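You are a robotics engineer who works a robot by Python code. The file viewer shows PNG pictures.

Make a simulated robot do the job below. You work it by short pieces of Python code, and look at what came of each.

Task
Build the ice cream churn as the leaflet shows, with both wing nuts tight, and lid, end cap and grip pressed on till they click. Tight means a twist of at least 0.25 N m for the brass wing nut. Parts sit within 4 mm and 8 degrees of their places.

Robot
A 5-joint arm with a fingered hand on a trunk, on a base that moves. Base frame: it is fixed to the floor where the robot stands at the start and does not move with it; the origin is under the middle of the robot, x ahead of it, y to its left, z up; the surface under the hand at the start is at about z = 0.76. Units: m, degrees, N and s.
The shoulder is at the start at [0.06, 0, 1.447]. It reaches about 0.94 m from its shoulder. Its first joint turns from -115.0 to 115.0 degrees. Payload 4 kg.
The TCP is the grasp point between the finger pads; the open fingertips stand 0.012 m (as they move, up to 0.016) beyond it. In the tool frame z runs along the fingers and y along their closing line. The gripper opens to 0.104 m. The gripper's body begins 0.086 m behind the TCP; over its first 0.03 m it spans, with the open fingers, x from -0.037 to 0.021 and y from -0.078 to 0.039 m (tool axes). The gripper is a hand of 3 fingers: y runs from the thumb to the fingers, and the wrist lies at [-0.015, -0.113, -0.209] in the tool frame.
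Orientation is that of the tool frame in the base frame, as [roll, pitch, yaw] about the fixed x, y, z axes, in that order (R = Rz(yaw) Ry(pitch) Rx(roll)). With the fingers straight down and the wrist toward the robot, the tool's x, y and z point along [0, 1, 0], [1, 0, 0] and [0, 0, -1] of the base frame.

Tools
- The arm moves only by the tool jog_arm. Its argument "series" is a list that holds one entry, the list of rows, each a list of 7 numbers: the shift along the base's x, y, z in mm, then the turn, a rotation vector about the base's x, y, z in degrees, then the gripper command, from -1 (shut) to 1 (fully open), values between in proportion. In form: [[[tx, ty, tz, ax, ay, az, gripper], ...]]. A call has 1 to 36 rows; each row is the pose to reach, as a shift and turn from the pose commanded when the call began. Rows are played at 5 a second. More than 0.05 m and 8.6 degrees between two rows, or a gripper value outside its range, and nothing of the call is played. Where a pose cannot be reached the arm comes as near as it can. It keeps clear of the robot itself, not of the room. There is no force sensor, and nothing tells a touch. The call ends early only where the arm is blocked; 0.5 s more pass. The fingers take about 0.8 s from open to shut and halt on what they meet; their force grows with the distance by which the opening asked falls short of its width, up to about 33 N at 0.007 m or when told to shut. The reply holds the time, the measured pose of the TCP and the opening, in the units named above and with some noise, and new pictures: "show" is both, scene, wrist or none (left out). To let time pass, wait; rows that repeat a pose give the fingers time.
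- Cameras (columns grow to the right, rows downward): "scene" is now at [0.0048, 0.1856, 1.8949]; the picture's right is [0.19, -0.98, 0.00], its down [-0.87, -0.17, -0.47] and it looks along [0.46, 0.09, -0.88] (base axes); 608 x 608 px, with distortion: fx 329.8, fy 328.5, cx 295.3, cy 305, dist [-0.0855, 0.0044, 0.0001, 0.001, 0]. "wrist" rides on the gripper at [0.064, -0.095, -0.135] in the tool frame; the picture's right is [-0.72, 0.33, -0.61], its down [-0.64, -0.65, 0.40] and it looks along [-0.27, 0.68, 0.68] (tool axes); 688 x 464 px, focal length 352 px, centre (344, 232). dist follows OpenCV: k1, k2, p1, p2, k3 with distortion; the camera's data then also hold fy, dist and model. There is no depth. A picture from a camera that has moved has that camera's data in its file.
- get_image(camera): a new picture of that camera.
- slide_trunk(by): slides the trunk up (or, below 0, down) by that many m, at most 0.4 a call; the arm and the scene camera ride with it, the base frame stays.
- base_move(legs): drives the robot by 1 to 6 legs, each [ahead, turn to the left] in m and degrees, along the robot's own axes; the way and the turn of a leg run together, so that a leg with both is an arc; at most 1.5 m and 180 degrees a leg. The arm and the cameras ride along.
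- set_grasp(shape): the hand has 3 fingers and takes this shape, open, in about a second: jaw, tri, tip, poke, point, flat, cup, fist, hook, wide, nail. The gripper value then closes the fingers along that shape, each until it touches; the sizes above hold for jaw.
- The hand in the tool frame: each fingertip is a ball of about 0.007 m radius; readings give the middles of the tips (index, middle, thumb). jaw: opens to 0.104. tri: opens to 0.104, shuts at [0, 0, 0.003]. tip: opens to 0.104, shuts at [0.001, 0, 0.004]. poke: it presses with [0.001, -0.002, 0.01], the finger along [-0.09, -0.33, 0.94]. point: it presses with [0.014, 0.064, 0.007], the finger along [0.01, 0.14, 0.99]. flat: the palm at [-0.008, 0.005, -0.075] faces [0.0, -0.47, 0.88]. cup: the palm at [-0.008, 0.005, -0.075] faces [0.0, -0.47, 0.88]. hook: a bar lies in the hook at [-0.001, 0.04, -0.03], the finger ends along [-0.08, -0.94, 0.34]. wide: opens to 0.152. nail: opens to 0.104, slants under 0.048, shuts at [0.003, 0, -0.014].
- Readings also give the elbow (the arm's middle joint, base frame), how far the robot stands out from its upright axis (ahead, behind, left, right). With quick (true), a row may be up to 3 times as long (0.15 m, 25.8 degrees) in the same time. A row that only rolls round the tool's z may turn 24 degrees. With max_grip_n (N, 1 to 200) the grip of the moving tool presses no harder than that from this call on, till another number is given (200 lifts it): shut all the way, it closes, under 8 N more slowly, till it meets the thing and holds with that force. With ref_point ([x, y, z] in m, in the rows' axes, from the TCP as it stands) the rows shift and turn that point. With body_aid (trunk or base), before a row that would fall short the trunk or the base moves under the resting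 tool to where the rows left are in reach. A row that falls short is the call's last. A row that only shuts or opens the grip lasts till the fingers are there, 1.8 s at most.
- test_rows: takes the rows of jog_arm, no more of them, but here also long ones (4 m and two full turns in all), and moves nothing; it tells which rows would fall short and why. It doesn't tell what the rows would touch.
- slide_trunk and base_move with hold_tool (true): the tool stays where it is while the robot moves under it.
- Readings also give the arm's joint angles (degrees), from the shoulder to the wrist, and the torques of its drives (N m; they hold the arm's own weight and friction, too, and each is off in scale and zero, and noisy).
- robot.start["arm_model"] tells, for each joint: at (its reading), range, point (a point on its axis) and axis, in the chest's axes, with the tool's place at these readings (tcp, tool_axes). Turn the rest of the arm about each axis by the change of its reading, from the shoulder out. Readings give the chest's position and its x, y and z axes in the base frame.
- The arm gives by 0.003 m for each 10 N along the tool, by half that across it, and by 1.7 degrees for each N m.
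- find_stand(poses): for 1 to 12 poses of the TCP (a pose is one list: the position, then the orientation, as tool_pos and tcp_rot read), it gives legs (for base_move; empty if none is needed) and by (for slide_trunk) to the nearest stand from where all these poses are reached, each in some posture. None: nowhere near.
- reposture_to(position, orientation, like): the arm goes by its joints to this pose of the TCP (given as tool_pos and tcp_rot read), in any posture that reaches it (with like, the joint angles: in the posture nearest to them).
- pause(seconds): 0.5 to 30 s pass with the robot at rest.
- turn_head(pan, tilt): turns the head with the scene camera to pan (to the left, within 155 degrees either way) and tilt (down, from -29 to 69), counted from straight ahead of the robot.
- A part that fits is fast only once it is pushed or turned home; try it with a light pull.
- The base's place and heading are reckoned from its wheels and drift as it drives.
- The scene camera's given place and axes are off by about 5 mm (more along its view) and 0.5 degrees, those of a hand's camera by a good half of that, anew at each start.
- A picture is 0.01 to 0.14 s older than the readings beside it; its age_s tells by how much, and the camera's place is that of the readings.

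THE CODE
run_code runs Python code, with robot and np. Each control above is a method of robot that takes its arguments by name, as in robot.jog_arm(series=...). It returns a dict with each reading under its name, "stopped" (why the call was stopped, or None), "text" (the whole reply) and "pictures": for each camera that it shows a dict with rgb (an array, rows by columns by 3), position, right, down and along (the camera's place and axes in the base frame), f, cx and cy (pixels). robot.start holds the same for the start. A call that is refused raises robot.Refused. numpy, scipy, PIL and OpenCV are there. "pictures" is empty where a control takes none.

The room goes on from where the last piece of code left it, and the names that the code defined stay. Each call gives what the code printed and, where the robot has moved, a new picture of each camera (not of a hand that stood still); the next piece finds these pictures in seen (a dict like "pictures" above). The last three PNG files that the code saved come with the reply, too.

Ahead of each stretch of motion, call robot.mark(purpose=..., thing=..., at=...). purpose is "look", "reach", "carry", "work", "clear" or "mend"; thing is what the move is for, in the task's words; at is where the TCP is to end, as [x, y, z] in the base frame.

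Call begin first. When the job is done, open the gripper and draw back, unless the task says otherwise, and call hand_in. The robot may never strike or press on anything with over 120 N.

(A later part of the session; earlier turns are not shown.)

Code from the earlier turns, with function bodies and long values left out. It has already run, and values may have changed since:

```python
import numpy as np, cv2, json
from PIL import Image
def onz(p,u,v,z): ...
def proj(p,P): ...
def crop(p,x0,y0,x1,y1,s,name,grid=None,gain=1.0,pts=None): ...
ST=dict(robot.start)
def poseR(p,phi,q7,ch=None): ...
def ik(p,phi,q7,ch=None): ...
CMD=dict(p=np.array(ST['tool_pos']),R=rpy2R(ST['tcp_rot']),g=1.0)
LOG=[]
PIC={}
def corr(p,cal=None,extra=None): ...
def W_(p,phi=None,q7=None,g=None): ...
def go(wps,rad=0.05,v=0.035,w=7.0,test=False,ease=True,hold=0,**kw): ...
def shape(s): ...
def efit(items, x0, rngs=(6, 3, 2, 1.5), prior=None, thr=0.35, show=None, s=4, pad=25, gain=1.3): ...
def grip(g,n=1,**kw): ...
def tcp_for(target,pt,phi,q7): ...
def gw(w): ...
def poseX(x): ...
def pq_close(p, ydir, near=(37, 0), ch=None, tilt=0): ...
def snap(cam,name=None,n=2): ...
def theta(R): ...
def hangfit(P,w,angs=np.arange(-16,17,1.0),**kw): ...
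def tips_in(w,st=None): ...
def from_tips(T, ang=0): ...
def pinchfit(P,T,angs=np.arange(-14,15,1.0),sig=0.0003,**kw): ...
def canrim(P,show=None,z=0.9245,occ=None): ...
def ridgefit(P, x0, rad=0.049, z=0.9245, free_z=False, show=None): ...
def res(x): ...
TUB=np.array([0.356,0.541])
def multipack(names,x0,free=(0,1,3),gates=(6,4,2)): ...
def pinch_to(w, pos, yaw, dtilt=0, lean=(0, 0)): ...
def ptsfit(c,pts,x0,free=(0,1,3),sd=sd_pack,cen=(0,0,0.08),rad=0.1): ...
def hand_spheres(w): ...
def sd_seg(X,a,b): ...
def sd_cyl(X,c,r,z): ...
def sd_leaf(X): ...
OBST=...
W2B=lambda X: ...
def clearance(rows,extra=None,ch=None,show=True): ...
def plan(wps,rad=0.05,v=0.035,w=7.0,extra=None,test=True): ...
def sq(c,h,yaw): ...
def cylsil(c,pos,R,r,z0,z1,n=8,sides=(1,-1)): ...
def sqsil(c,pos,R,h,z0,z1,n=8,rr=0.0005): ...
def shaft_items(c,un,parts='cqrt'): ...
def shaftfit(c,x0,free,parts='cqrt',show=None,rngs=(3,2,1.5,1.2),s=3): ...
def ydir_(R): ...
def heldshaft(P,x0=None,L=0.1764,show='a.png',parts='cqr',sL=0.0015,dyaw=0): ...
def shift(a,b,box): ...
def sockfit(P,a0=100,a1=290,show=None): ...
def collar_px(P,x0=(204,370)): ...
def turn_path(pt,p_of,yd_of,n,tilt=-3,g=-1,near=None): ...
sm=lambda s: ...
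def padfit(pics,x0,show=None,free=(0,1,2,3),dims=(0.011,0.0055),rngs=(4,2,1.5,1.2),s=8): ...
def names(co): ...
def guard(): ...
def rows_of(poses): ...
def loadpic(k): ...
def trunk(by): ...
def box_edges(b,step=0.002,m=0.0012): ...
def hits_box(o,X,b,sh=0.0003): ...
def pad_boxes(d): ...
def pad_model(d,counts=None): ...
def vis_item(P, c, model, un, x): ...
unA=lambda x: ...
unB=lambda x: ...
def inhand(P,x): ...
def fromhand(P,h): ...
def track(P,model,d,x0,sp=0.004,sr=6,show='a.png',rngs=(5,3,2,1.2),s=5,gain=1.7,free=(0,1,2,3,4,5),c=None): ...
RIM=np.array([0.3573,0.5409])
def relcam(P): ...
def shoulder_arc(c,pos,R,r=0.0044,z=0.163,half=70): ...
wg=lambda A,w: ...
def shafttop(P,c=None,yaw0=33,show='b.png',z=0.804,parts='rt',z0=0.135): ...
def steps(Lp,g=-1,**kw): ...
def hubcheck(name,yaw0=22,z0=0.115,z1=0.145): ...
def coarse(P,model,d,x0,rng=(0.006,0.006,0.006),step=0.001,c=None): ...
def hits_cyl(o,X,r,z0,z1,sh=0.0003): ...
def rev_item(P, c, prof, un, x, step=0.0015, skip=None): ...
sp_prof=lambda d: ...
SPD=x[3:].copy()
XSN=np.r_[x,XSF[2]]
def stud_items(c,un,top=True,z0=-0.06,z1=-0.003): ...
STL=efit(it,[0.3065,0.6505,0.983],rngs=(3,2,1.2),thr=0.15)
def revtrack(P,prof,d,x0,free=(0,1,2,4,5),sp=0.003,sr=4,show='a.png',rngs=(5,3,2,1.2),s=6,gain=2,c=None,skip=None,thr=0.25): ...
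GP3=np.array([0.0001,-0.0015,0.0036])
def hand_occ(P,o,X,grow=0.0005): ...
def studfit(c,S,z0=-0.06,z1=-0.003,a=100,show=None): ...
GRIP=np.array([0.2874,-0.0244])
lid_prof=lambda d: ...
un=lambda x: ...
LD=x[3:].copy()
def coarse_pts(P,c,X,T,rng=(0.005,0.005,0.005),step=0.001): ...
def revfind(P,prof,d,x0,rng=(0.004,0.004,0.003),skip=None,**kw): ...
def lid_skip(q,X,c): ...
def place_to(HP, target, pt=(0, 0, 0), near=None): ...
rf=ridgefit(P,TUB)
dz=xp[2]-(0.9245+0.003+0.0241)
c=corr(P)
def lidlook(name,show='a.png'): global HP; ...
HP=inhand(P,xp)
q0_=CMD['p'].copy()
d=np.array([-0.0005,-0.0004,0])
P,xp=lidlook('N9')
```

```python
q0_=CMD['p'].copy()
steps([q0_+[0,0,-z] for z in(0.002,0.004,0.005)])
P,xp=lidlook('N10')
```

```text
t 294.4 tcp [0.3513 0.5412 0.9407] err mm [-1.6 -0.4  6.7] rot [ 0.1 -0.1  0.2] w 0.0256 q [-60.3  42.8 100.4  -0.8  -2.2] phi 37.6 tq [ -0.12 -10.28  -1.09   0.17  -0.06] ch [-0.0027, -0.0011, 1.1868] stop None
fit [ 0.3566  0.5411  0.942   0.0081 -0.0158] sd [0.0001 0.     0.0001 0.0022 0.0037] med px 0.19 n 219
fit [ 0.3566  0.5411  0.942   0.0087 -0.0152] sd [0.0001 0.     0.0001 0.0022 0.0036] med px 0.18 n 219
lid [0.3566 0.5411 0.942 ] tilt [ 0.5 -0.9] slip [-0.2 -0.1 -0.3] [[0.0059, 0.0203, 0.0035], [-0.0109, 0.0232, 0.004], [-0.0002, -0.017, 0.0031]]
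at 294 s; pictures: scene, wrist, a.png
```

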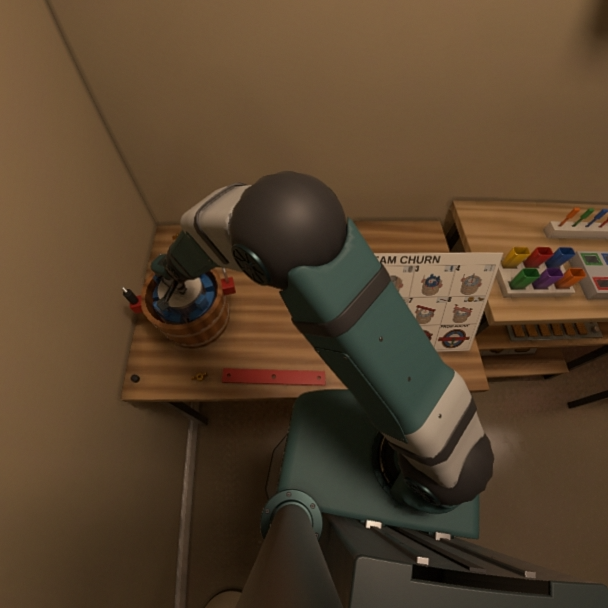

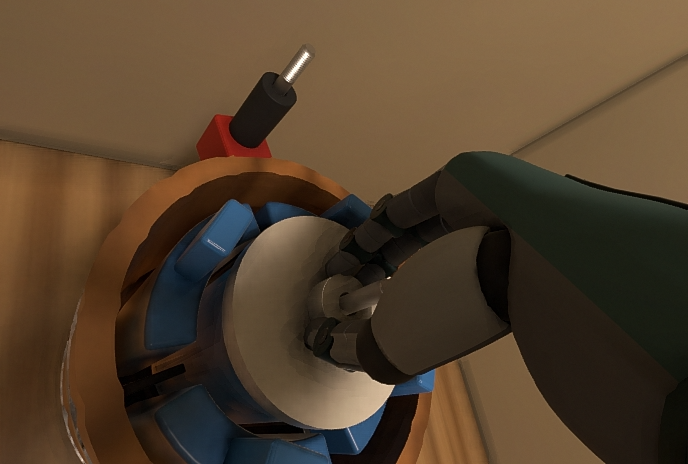

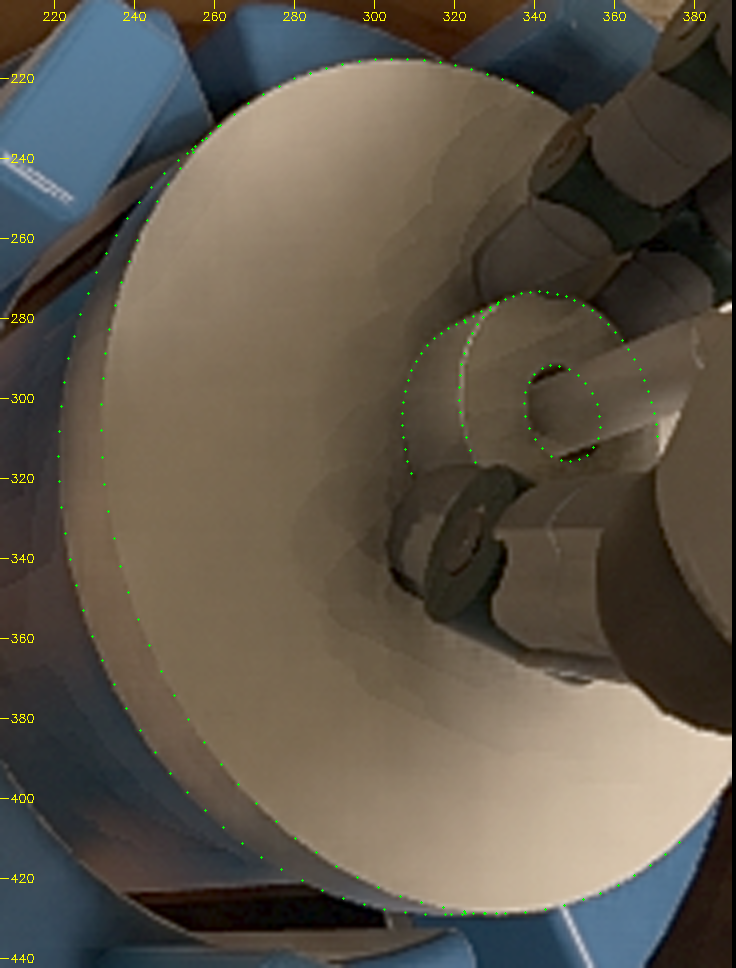

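```python
q0_=CMD['p'].copy()
steps([q0_+[0.0005*z/0.006,0.0005*z/0.006,-z] for z in(0.002,0.004,0.006)])
P,xp=lidlook('N11')
```

```text
t 295.2 tcp [0.3526 0.5423 0.9407] err mm [-0.9  0.2 12.7] rot [-0.  -0.   0.3] w 0.0257 q [-60.4  43.1 100.   -0.5  -2.1] phi 37.4 tq [-0.57 -4.96  1.33  0.72 -0.09] ch [-0.0004, -0.0015, 1.186] stop None
fit [ 0.3574  0.5417  0.9414  0.0006 -0.0058] sd [0.0001 0.     0.0001 0.0022 0.0037] med px 0.21 n 221
fit [ 0.3574  0.5417  0.9413  0.0007 -0.0045] sd [0.0001 0.     0.0001 0.0021 0.0036] med px 0.21 n 221
lid [0.3574 0.5417 0.9413] tilt [ 0.  -0.3] slip [-0.3  0.1  0.1] [[0.0059, 0.0203, 0.0035], [-0.0109, 0.0232, 0.004], [-0.0015, -0.0167, 0.0026]]
at 295 s; pictures: scene, wrist, a.png
```

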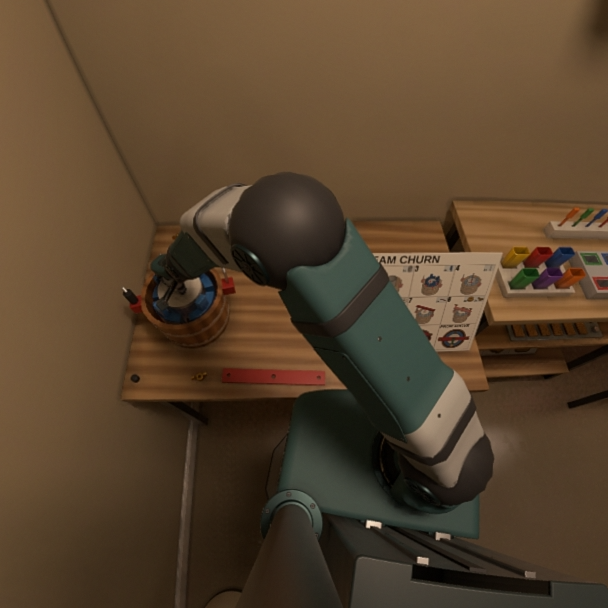

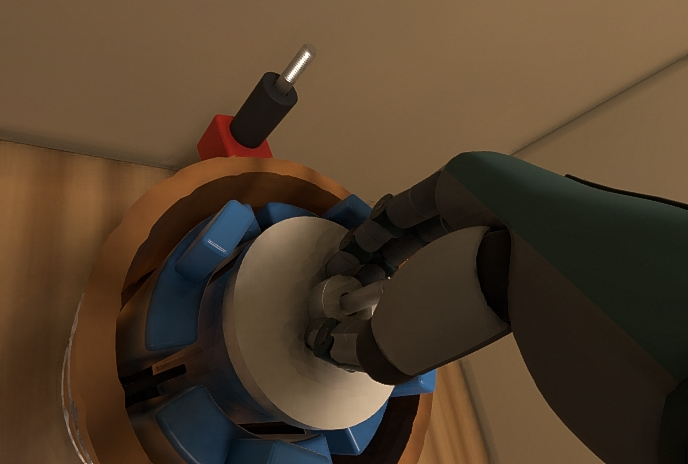

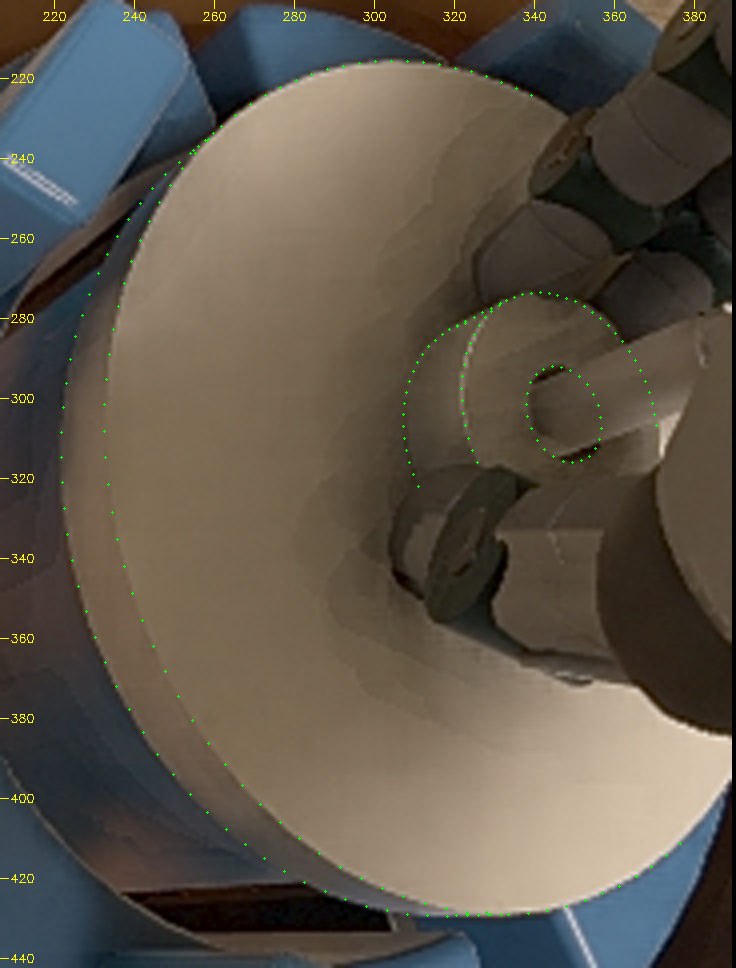

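```python
q0_=CMD['p'].copy();print(q0_)
steps([np.r_[q0_[:2]-[0.0003,0.0006],z] for z in(0.934,0.940,0.943,0.9455,0.947)])
P,xp=lidlook('N12')
Image.fromarray(np.hstack([crop(PIC[n],310,250,410,340,6,None,grid=10,gain=1.6) for n in('N9','N12')])).save('b.png')
```

```text
[0.3535 0.5421 0.9279]
t 296.6 tcp [0.3523 0.541  0.9447] err mm [-0.8 -0.5 -2.3] rot [-0.2 -0.   0.1] w 0.0251 q [-60.3  41.9 100.8  -0.1  -2.2] phi 37.4 tq [  0.64 -21.63  -6.29  -1.22   0.04] ch [0.0006, 0.0011, 1.1851] stop None
fit [0.3583 0.5409 0.9409 0.0061 0.0071] sd [0.0001 0.     0.0001 0.0021 0.0032] med px 0.14 n 220
fit [0.3583 0.5409 0.9409 0.0064 0.0072] sd [0.0001 0.     0.0001 0.0021 0.0032] med px 0.14 n 219
lid [0.3583 0.5409 0.9409] tilt [0.4 0.4] slip [-0.6  0.5  5. ] [[0.006, 0.0193, 0.0036], [-0.011, 0.024, 0.0034], [0.0002, -0.0161, 0.0024]]
at 297 s; pictures: scene, wrist, a.png, b.png
```

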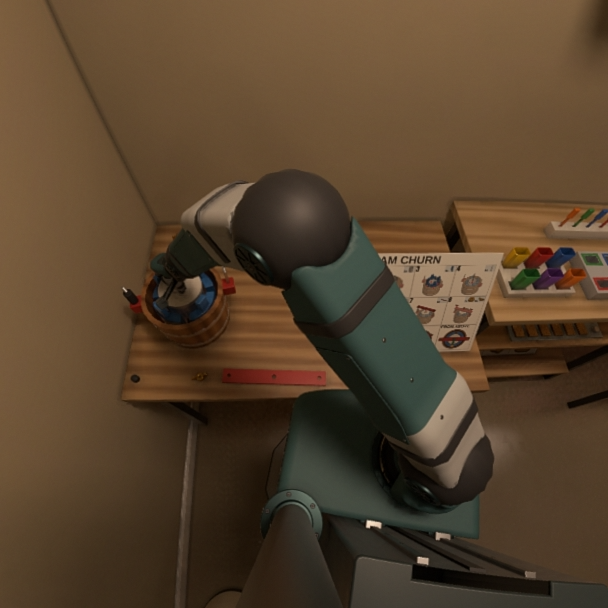

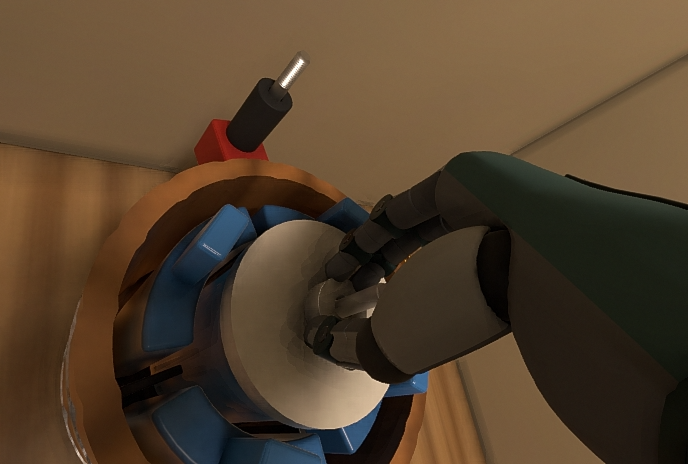

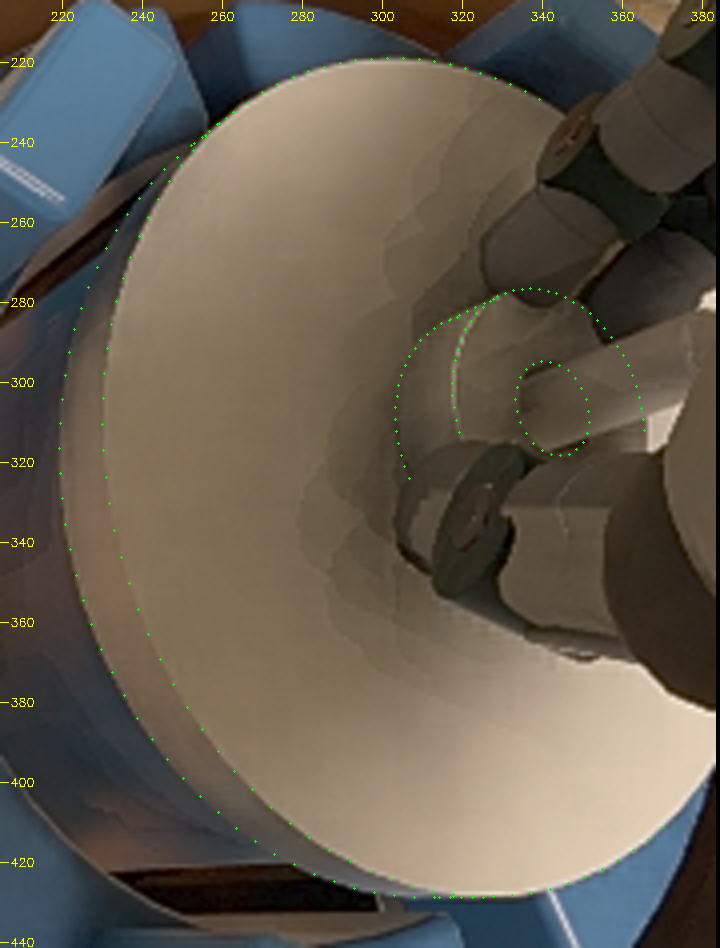

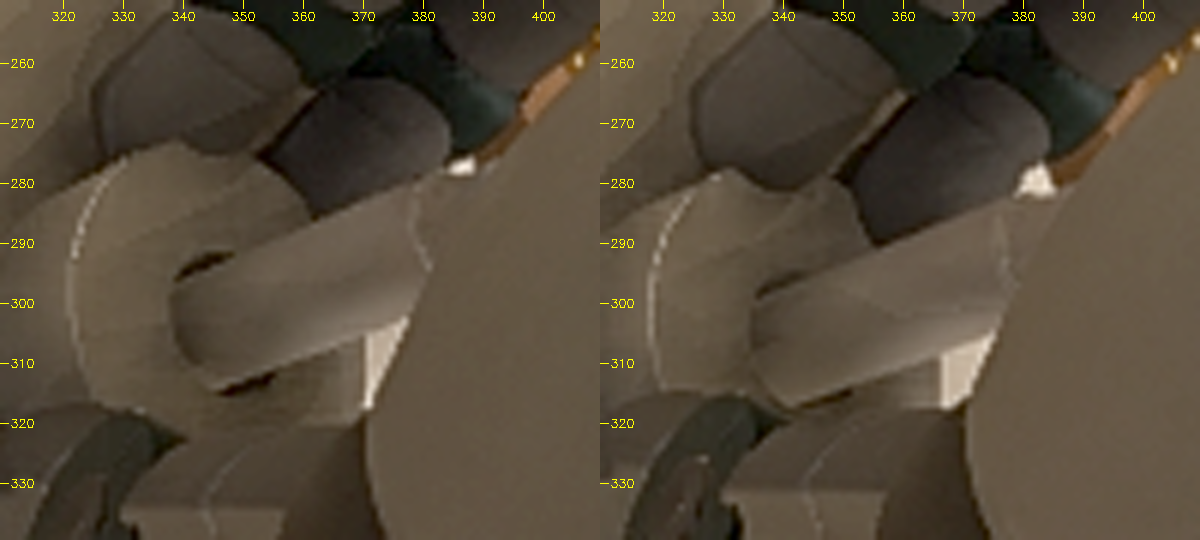

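```python
robot.mark(purpose='clear',thing='lid',at=[0.352,0.541,1.16])
grip(gw(0.052))
trunk(0.215)
P=snap('wrist','N13');c=corr(P)
xl=revfind(P,lid_prof,LD,np.r_[RIM,0.941],rng=(0.002,0.002,0.002),s=5,gain=1.5)
print(np.min([l['stands out'] for l in LOG if 'stands out' in l],0))
S=snap('scene','S7',3);Image.fromarray(cv2.resize(S['rgb'],None,fx=2,fy=2,interpolation=cv2.INTER_CUBIC)).save('b.png')
```

```text
t 298.5 tcp [0.3522 0.5408 0.9473] err mm [-0.9 -0.6  0.3] rot [-0.  -0.1  0.1] w 0.0502 q [-60.3  41.7 100.8  -0.1  -2.2] phi 37.6 tq [  0.22 -17.8   -4.58  -0.72   0.  ] ch [0.0005, 0.0007, 1.1852] stop None
t 301.7 tcp [0.3518 0.5402 1.1613] err mm [-0.8 -0.4 -1.4] rot [-0.1 -0.1  0.1] w 0.0503 q [-60.3  41.8 100.8  -0.1  -2.2] phi 37.5 tq [  0.28 -18.21  -3.96  -0.67   0.03] ch [-0.0001, -0.0001, 1.4009] stop None
fit [ 0.3566  0.5421  0.941   0.0029 -0.0019] sd [0.0001 0.0001 0.0003 0.0037 0.0037] med px 0.10 n 320
fit [ 0.3566  0.5421  0.9409  0.0031 -0.0019] sd [0.0001 0.0001 0.0003 0.0037 0.0037] med px 0.10 n 319
[0.329 0.286 0.326 0.326]
at 302 s; pictures: scene, wrist, a.png, b.png
```

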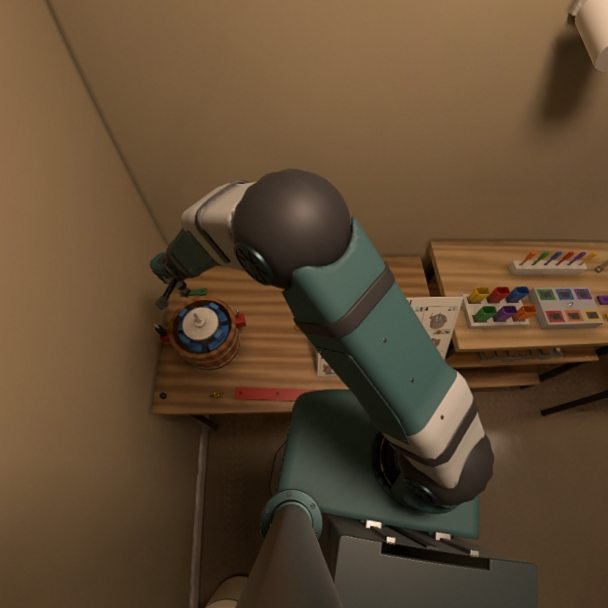

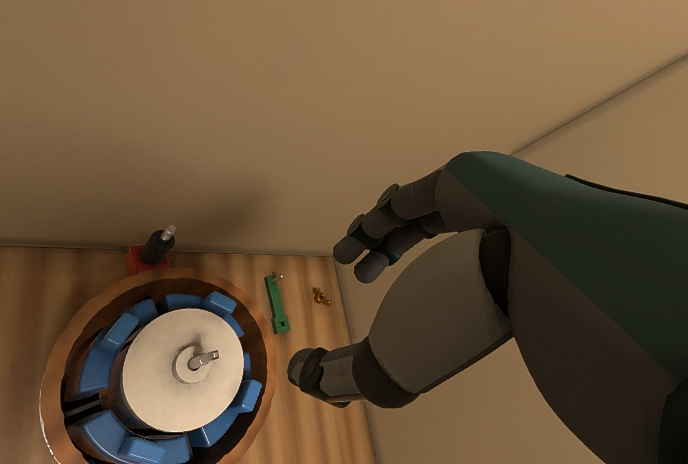

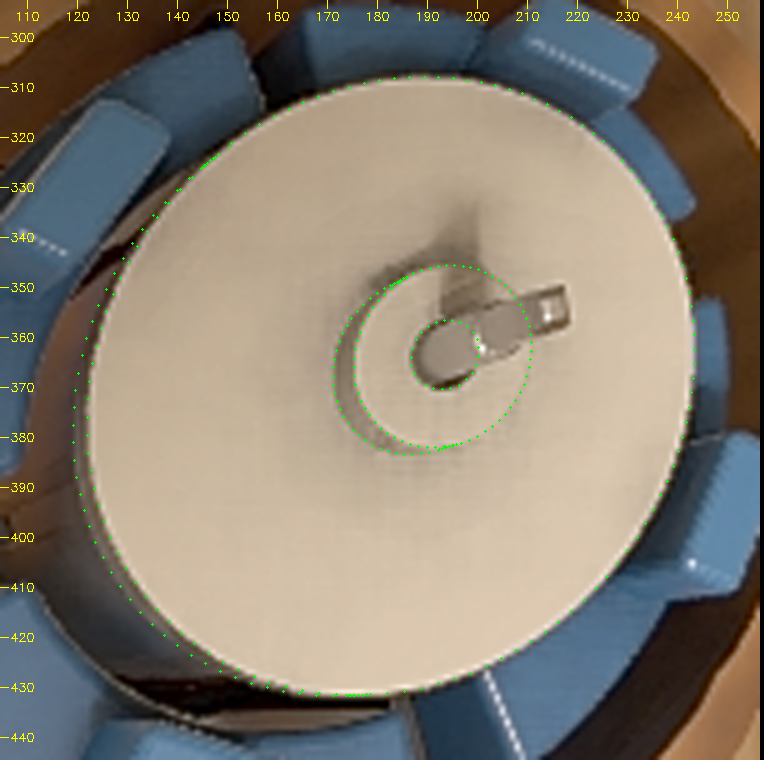

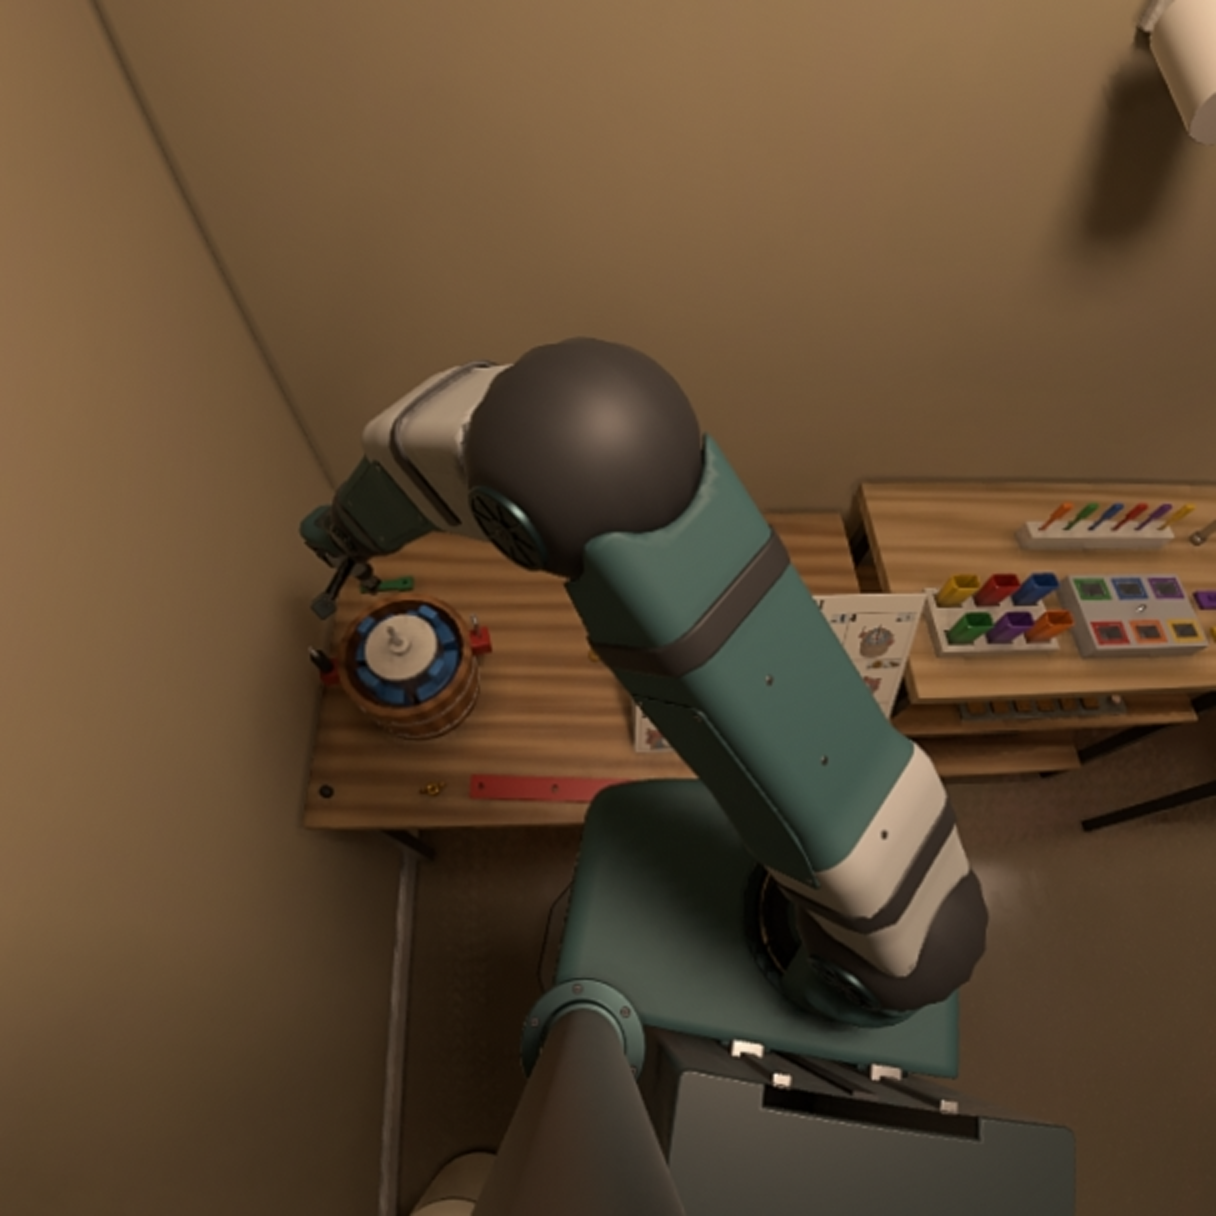

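```python
OBST['lid']=lambda X:np.hypot(np.maximum(np.hypot(X[:,0]-RIM[0],X[:,1]-RIM[1])-0.055,0),np.maximum(X[:,2]-0.929,0))
OBST['grip']=lambda X:np.hypot(np.hypot(X[:,0]-GRIP[0],X[:,1]-GRIP[1]),np.maximum(X[:,2]-0.792,0))-0.015
sp=XSN+[0,0,-0.009]
ph,q7=pq_close(sp,2,tilt=-3);pg=tcp_for(sp,GP3,ph,q7);pa=pg+[0,0,0.035];print(ph,q7,ik(pg,ph,q7),ik(pa,ph,q7))
wps=[W_(np.array([0.31,0.28,1.03]),None,None,gw(0.034)),W_(np.array([0.30,0.03,0.93]),ph,q7),W_(pa)]
rows=plan(wps+[pg],rad=0.08,v=0.042);print(robot.test_rows(series=[rows_of(rows[:36])])['text']);print(np.round([ik(r[0],ph,q7) for r in rows[::2]]))
```

```text
42.01010108501911 -20.87165713664274 [ 14.3207 100.7924 117.2553 -80.0579 -20.8717] [ 14.3207  95.5874 123.9398 -81.5373 -20.8717]
{'table': (26, 18, 8), 'leaflet': (18, 18, 0), 'grip': (16, 18, 9)}
19 rows; every row is in reach
every row is in reach
fingertips at the last pose, as now bent (base frame): [[0.351, -0.059, 0.794], [0.351, -0.075, 0.798], [0.285, -0.067, 0.793]]
[[-61.  41. 107.  -9. -21.]
 [-58.  40. 120. -22. -21.]
 [-55.  42. 131. -35. -21.]
 [-50.  48. 139. -49. -21.]
 [-43.  56. 144. -63. -21.]
 [-32.  67. 146. -76. -21.]
 [-18.  78. 145. -85. -21.]
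 [ -2.  86. 139. -87. -21.]
 [ 10.  94. 128. -83. -21.]
 [ 14. 101. 117. -80. -21.]]
at 302 s; pictures: scene, wrist
```

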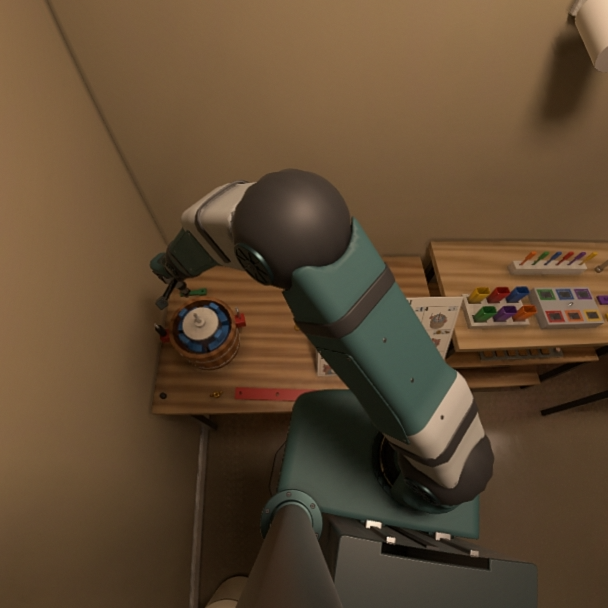

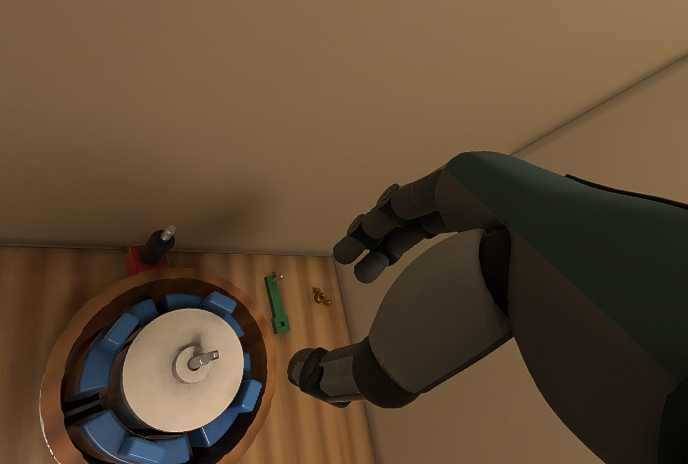

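```python
robot.mark(purpose='reach',thing='spacer',at=pg.tolist())
shape('tip')
wps=[W_(np.array([0.315,0.28,1.02]),None,None,gw(0.034)),W_(np.array([0.30,0.03,0.91]),ph,q7),W_(pa)]
go(wps,rad=0.08,v=0.042)
P=snap('wrist','O1');x=revfind(P,sp_prof,SPD,XSN,rng=(0.005,0.005,0.001),free=(0,1,2),sp=0.0015)
```

```text
tip 0.0985 [[0.0004, 0.0583, 0.0021], [-0.0093, -0.0035, -0.0454], [-0.0004, -0.059, 0.0022]]
t 306.7 tcp [ 0.3196 -0.0637  0.8309] err mm [ 1.3  0.8 -1.9] rot [ 0.1  0.  -0.1] w 0.0337 q [ 14.2  95.8 123.6 -81.4 -20.7] phi 42.0 tq [  0.51 -13.17   4.65  -0.88  -0.07] ch [-0.0001, -0.0003, 1.4009] stop None
fit [ 0.3137 -0.0639  0.8036] sd [0.0002 0.0002 0.0003] med px 0.13 n 136
fit [ 0.3137 -0.0639  0.8036] sd [0.0002 0.0002 0.0003] med px 0.13 n 136
at 307 s; pictures: scene, wrist, a.png
```

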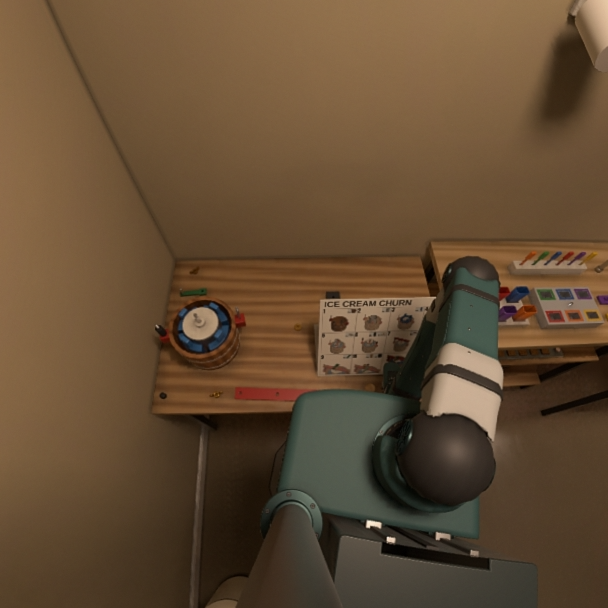

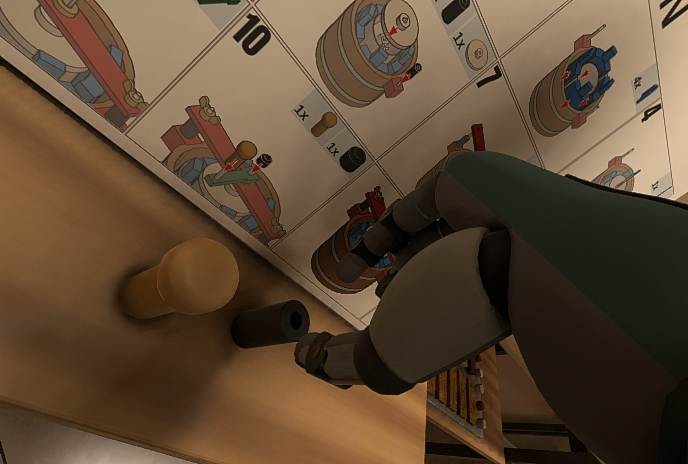

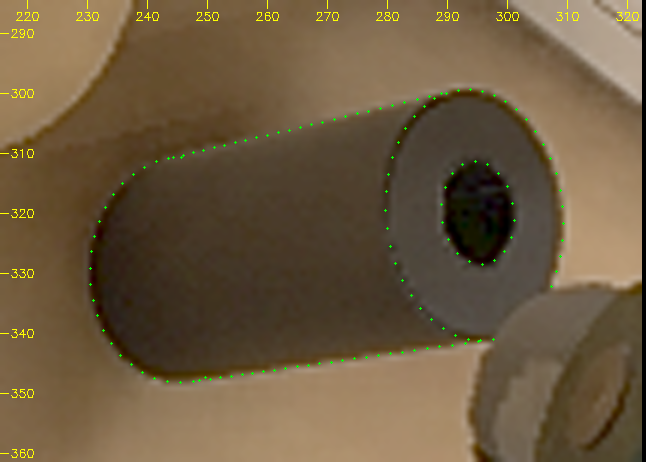

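```python
c=corr(P);print(onz(c,150,294,0.76),[onz(c,199,276,z) for z in(0.80,0.805,0.81,0.815)])
pg=tcp_for(x[:3]+[0,0,-0.009],GP3,ph,q7);d=pg-P['tp'];print(d)
b=clearance([(pg,poseR(pg,ph,q7)[0],gw(0.034))]);assert b['grip'][0]>0.008
q0_=CMD['p'].copy();steps([q0_+d*[0.8,0.8,0.2],q0_+d*[1,1,0.6],q0_+d],g=CMD['g'])
P=snap('wrist','O2');x=revfind(P,sp_prof,SPD,x,rng=(0.002,0.002,0.001),free=(0,1,2),sp=0.0015,show='b.png');o=P['tR'].T@(x[:3]+[0,0,-0.009]-P['tp']);print('spacer in tool',o)
assert abs(o[0])<0.0018
grip(-1,max_grip_n=6);print(ST['fingertips'])
P=snap('wrist','O3');xg=revfind(P,sp_prof,SPD,x,rng=(0.004,0.002,0.0),free=(0,1,4,5));HP=inhand(P,xg);print(HP[0])
```

```text
[ 0.2928 -0.0095  0.76  ] [array([ 0.295 , -0.0106,  0.8   ]), array([ 0.2922, -0.0091,  0.805 ]), array([ 0.2893, -0.0077,  0.81  ]), array([ 0.2864, -0.0063,  0.815 ])]
[-0.0045 -0.0001 -0.0328]
{'table': (26, 0, 8), 'leaflet': (21, 0, 0), 'grip': (15, 0, 9)}
t 307.7 tcp [ 0.3124 -0.0644  0.7995] err mm [-1.4  0.1 -0.4] rot [-0.1  0.1 -0. ] w 0.0337 q [ 14.6 101.  118.1 -81.  -21. ] phi 41.9 tq [ -0.03 -13.14   4.26  -0.74   0.06] ch [-0.0, -0.0005, 1.4009] stop None
fit [ 0.3128 -0.0643  0.8028] sd [0.0002 0.0002 0.0003] med px 0.21 n 141
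fit [ 0.3128 -0.0643  0.8028] sd [0.0002 0.0002 0.0003] med px 0.21 n 141
spacer in tool [0.0014 0.0001 0.0052]
t 309.0 tcp [ 0.3129 -0.0645  0.7994] err mm [-0.9  0.1 -0.5] rot [-0.1  0.  -0. ] w 0.018 q [ 14.6 101.  118.  -81.  -21. ] phi 42.0 tq [  0.35 -12.48   4.26  -0.78  -0.02] ch [-0.0001, -0.0004, 1.4009] stop None
[[-0.0001, 0.0152, 0.0043], [-0.0097, -0.0034, -0.0512], [-0.0001, -0.017, 0.0039]]
fit [ 0.3114 -0.0656  0.0158  0.0146] sd [0.0001 0.0001 0.0038 0.0033] med px 0.19 n 126
fit [ 0.3115 -0.0656  0.0158  0.015 ] sd [0.0001 0.0001 0.0038 0.0033] med px 0.19 n 127
[-0.002  -0.0011 -0.0034]
at 309 s; pictures: scene, wrist, b.png, a.png
```

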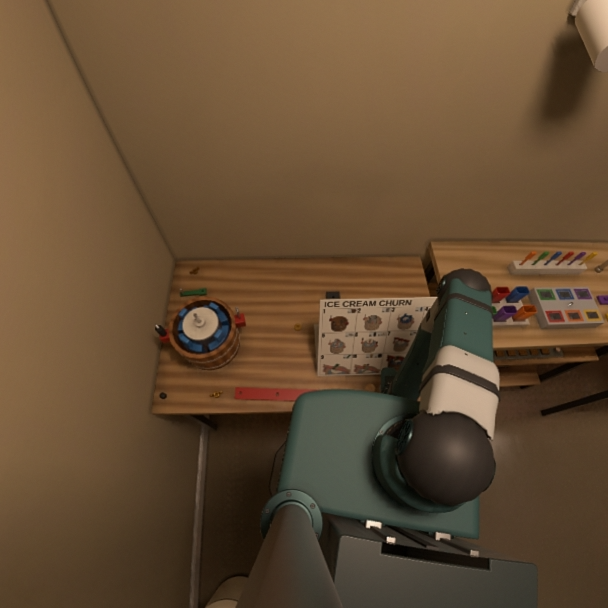

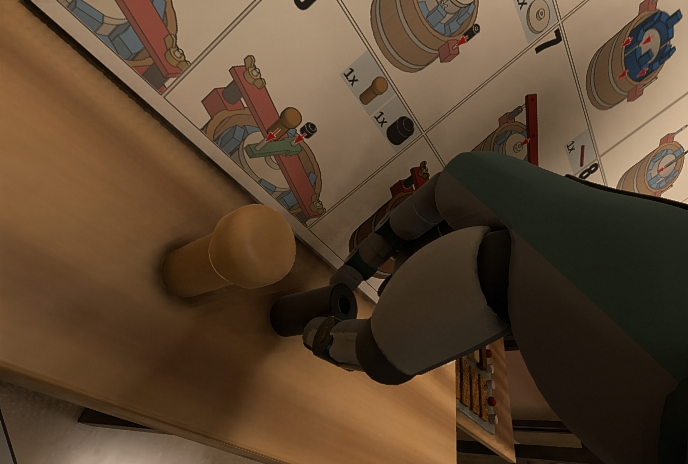

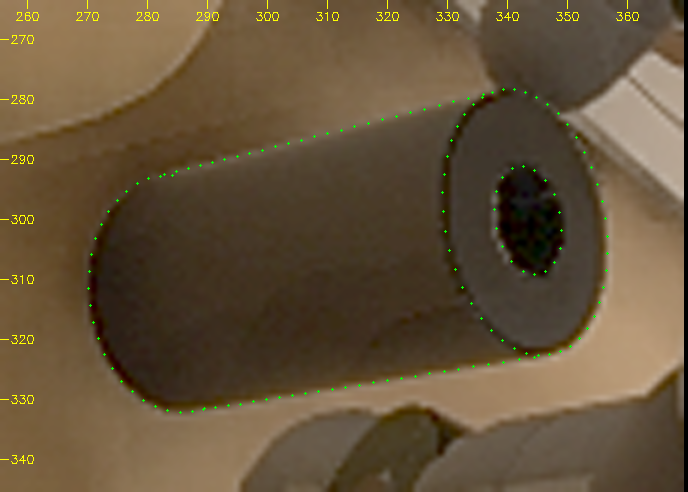

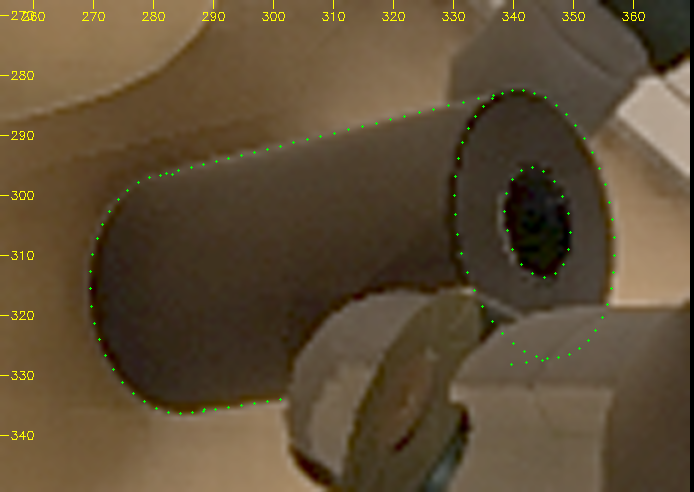

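```python
GRIP=np.array([0.2925,-0.0095]);OBST['grip']=lambda X:np.hypot(np.hypot(X[:,0]-GRIP[0],X[:,1]-GRIP[1]),np.maximum(X[:,2]-0.797,0))-0.016
STR=np.array([0.4062,0.4305,0.9819])
p1,ph2,q72=place_to(HP,STR+[0,0,0.021],(0,0,-SPD[1]));print(p1,ph2,q72)
wps=[CMD['p']+[0,-0.002,0.095],W_(np.array([0.315,0.14,0.955]),ph2,q72),np.array([0.37,0.34,1.06]),np.r_[p1[:2]+[-0.01,-0.025],p1[2]+0.018],p1]
ex=np.array([[*(HP[0]+HP[1]@[0,0,-z]),0.013] for z in(0.01,0.032)])
rows=plan(wps,rad=0.05,v=0.042,extra=ex)
robot.mark(purpose='carry',thing='spacer',at=[0.4062,0.4305,0.945])
go(wps,rad=0.05,v=0.042);ph,q7=ph2,q72
P=snap('wrist','O4');c=corr(P);print(ST['fingertips'])
xp=revtrack(P,sp_prof,SPD,fromhand(P,HP),sp=0.0007,sr=3);print('slip',inhand(P,xp)[0]-HP[0])
s=studfit(c,STR,a=70,show='b.png');pp,Rp=poseX(xp);b=pp-Rp[:,2]*SPD[1];d=np.r_[(s-b)[:2],0];print(s,b,d)
```

```text
[0.4057 0.4322 1.0406] 43.08891327678797 -21.98334625421283
{'table': (15, 0, 28), 'leaflet': (35, 0, 28), 'stud R': (16, 17, 28), 'grip': (30, 0, 28)}
18 rows; every row is in reach
t 313.0 tcp [0.4076 0.4316 1.0411] err mm [ 1.9 -0.6  0.5] rot [-0.4  0.2 -0. ] w 0.0156 q [-51.1  53.4 111.6 -27.7 -22.1] phi 42.7 tq [ -0.1  -17.58  -2.05  -0.81   0.06] ch [-0.0, -0.0002, 1.4009] stop None
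[[-0.0001, 0.0152, 0.0043], [-0.008, -0.002, -0.0584], [0.0002, -0.0159, 0.0028]]
fit [ 0.4079  0.43    1.0446  0.0249 -0.0034] sd [0.0003 0.0002 0.0003 0.003  0.0047] med px 0.12 n 125
fit [ 0.408   0.43    1.0445  0.0234 -0.0025] sd [0.0003 0.0002 0.0003 0.0033 0.0047] med px 0.12 n 120
slip [ 0.     -0.0002  0.0002]
fit [0.4056 0.4306] sd [0.0004 0.0002] med px 0.11 n 52
[0.4056 0.4306 0.9819] [0.4081 0.431  1.0031] [-0.0025 -0.0004  0.    ]
at 313 s; pictures: scene, wrist, a.png, b.png
```

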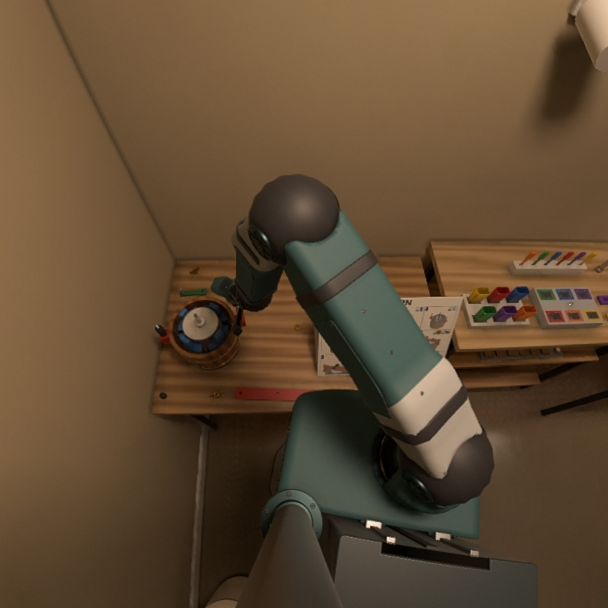

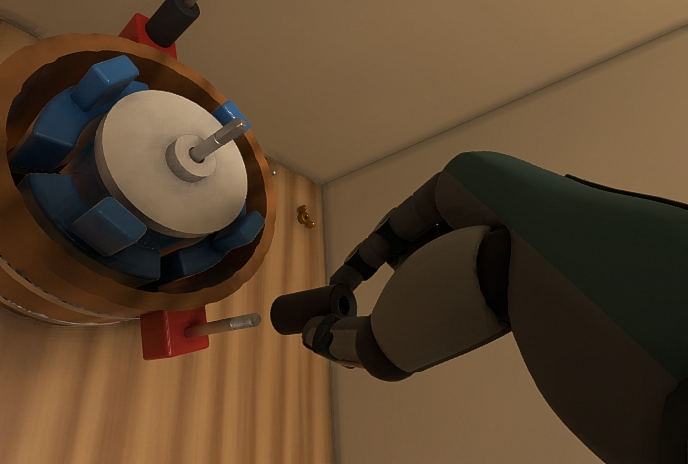

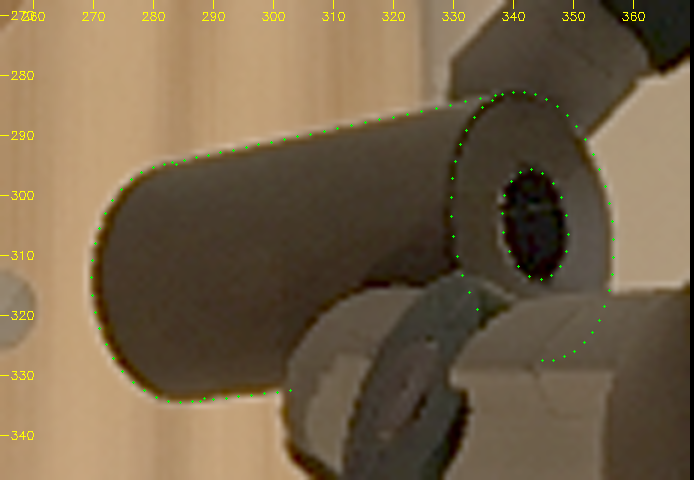

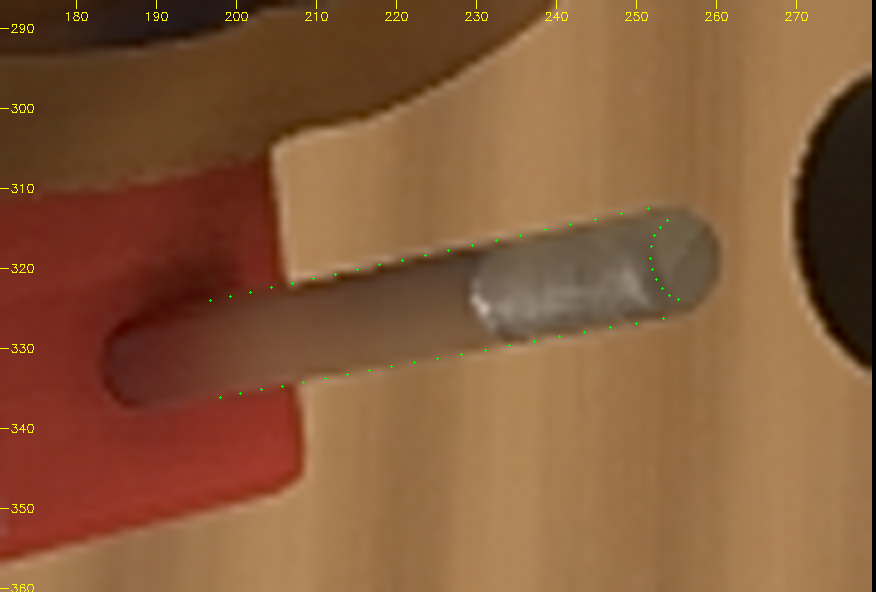

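```python
HP=inhand(P,xp);d=np.array([-0.002,0.0,0]);q0_=CMD['p'].copy();gap=b[2]-s[2]
steps([q0_+d+[0,0,-z] for z in(0.004,0.011,gap-0.004)])
def spcheck(name,S,a=0,z1=-0.012):
    P=snap('wrist',name);c=corr(P);xq=revtrack(P,sp_prof,SPD,fromhand(P,HP),sp=0.001,sr=3,show='a.png');s2=studfit(c,S,z1=z1,a=a,show='b.png');pp,Rp=poseX(xq);b=pp-Rp[:,2]*SPD[1]
    print('slip',np.round((inhand(P,xq)[0]-HP[0])*1e3,1),'tilt',np.round(np.degrees(xq[4:]),1),'stud',s2,'bottom',b,'diff',np.round((s2-b)*1e3,1));return P,xq,s2,b
P,xp,s,b=spcheck('O5',np.array([0.406,0.4309,0.9819]),a=60,z1=-0.003)
```

```text
t 314.0 tcp [0.4041 0.4315 1.0236] err mm [ 0.4 -0.7  0.2] rot [-0.1  0.1 -0.1] w 0.0156 q [-51.3  56.1 110.7 -29.7 -21.9] phi 42.9 tq [ -0.04 -17.43  -1.94  -0.88   0.03] ch [-0.0, -0.0002, 1.4009] stop None
fit [ 0.404   0.4296  1.0272  0.0311 -0.012 ] sd [0.0004 0.0002 0.0003 0.0037 0.006 ] med px 0.11 n 120
fit [ 0.4039  0.4295  1.0273  0.032  -0.0131] sd [0.0004 0.0002 0.0003 0.0039 0.0064] med px 0.11 n 119
fit [0.4058 0.4317] sd [0.0002 0.0001] med px 0.12 n 49
slip [ 0.2 -0.3 -0.3] tilt [ 1.8 -0.8] stud [0.4058 0.4317 0.9819] bottom [0.4044 0.4308 0.9859] diff [ 1.4  0.9 -4. ]
at 314 s; pictures: scene, wrist, a.png, b.png
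```

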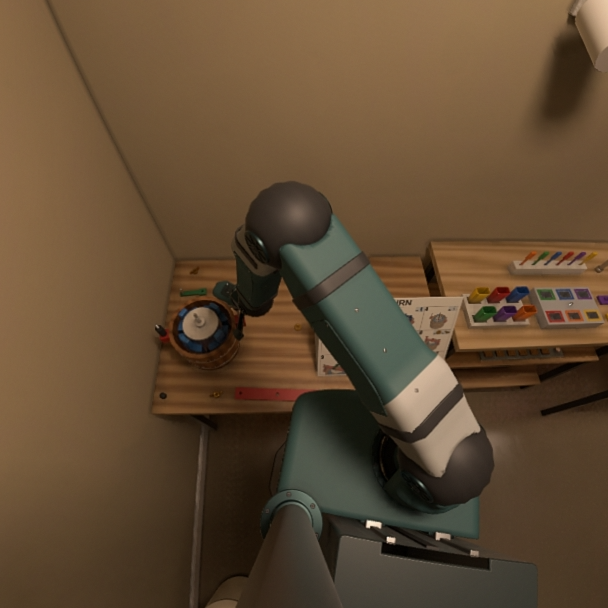

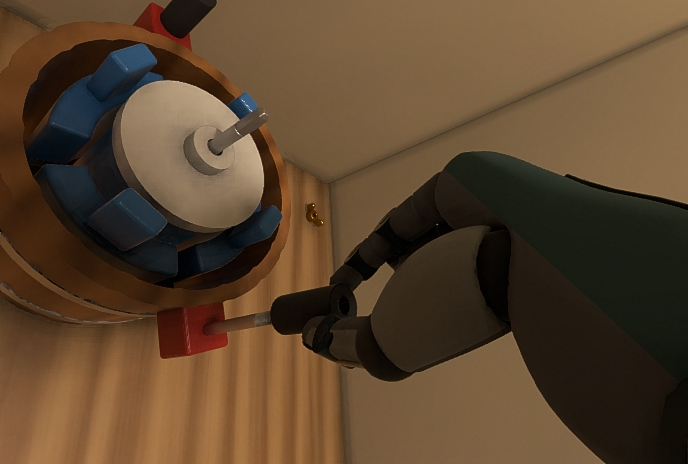

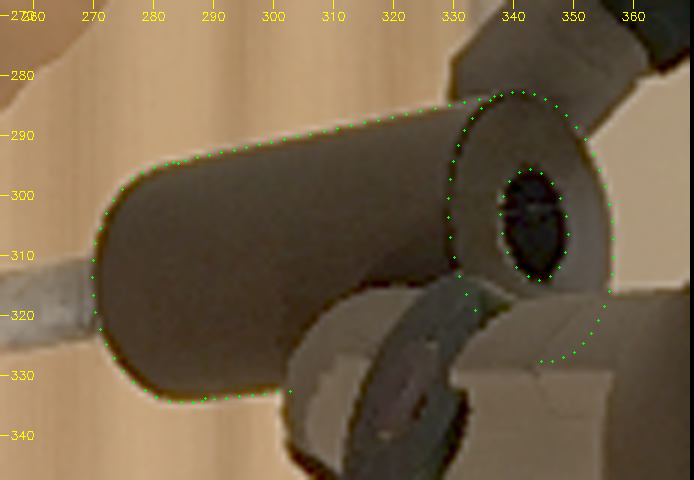

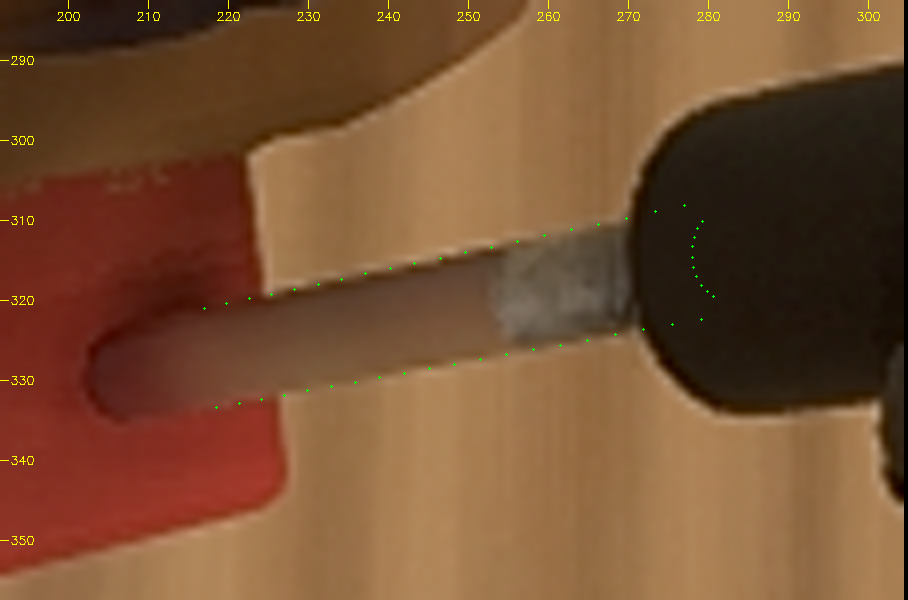

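```python
d=np.array([0.0013,0.0005,0]);q0_=CMD['p'].copy()
steps([q0_+d+[0,0,-z] for z in(0.001,0.003,0.006,0.009,0.013)])
P,xp,s,b=spcheck('O6',np.array([0.406,0.4312,0.9819]),a=0,z1=-0.025)
```

```text
t 315.4 tcp [0.4047 0.4316 1.0096] err mm [-0.3 -1.  -0.8] rot [-0.2  0.1 -0. ] w 0.0156 q [-51.3  58.3 109.5 -30.7 -22. ] phi 42.9 tq [  0.04 -17.95  -2.05  -0.71   0.03] ch [-0.0001, -0.0002, 1.4009] stop None
fit [ 0.4051  0.43    1.0131  0.0281 -0.0035] sd [0.0003 0.0002 0.0003 0.003  0.0046] med px 0.11 n 122
fit [ 0.4051  0.4299  1.0131  0.0282 -0.0037] sd [0.0004 0.0002 0.0003 0.0031 0.0047] med px 0.12 n 121
fit [0.4061 0.432 ] sd [0.0009 0.0004] med px 0.09 n 42
slip [ 0. -0. -0.] tilt [ 1.6 -0.2] stud [0.4061 0.432  0.9819] bottom [0.4052 0.4311 0.9717] diff [ 0.9  0.9 10.2]
at 315 s; pictures: scene, wrist, a.png, b.png
```

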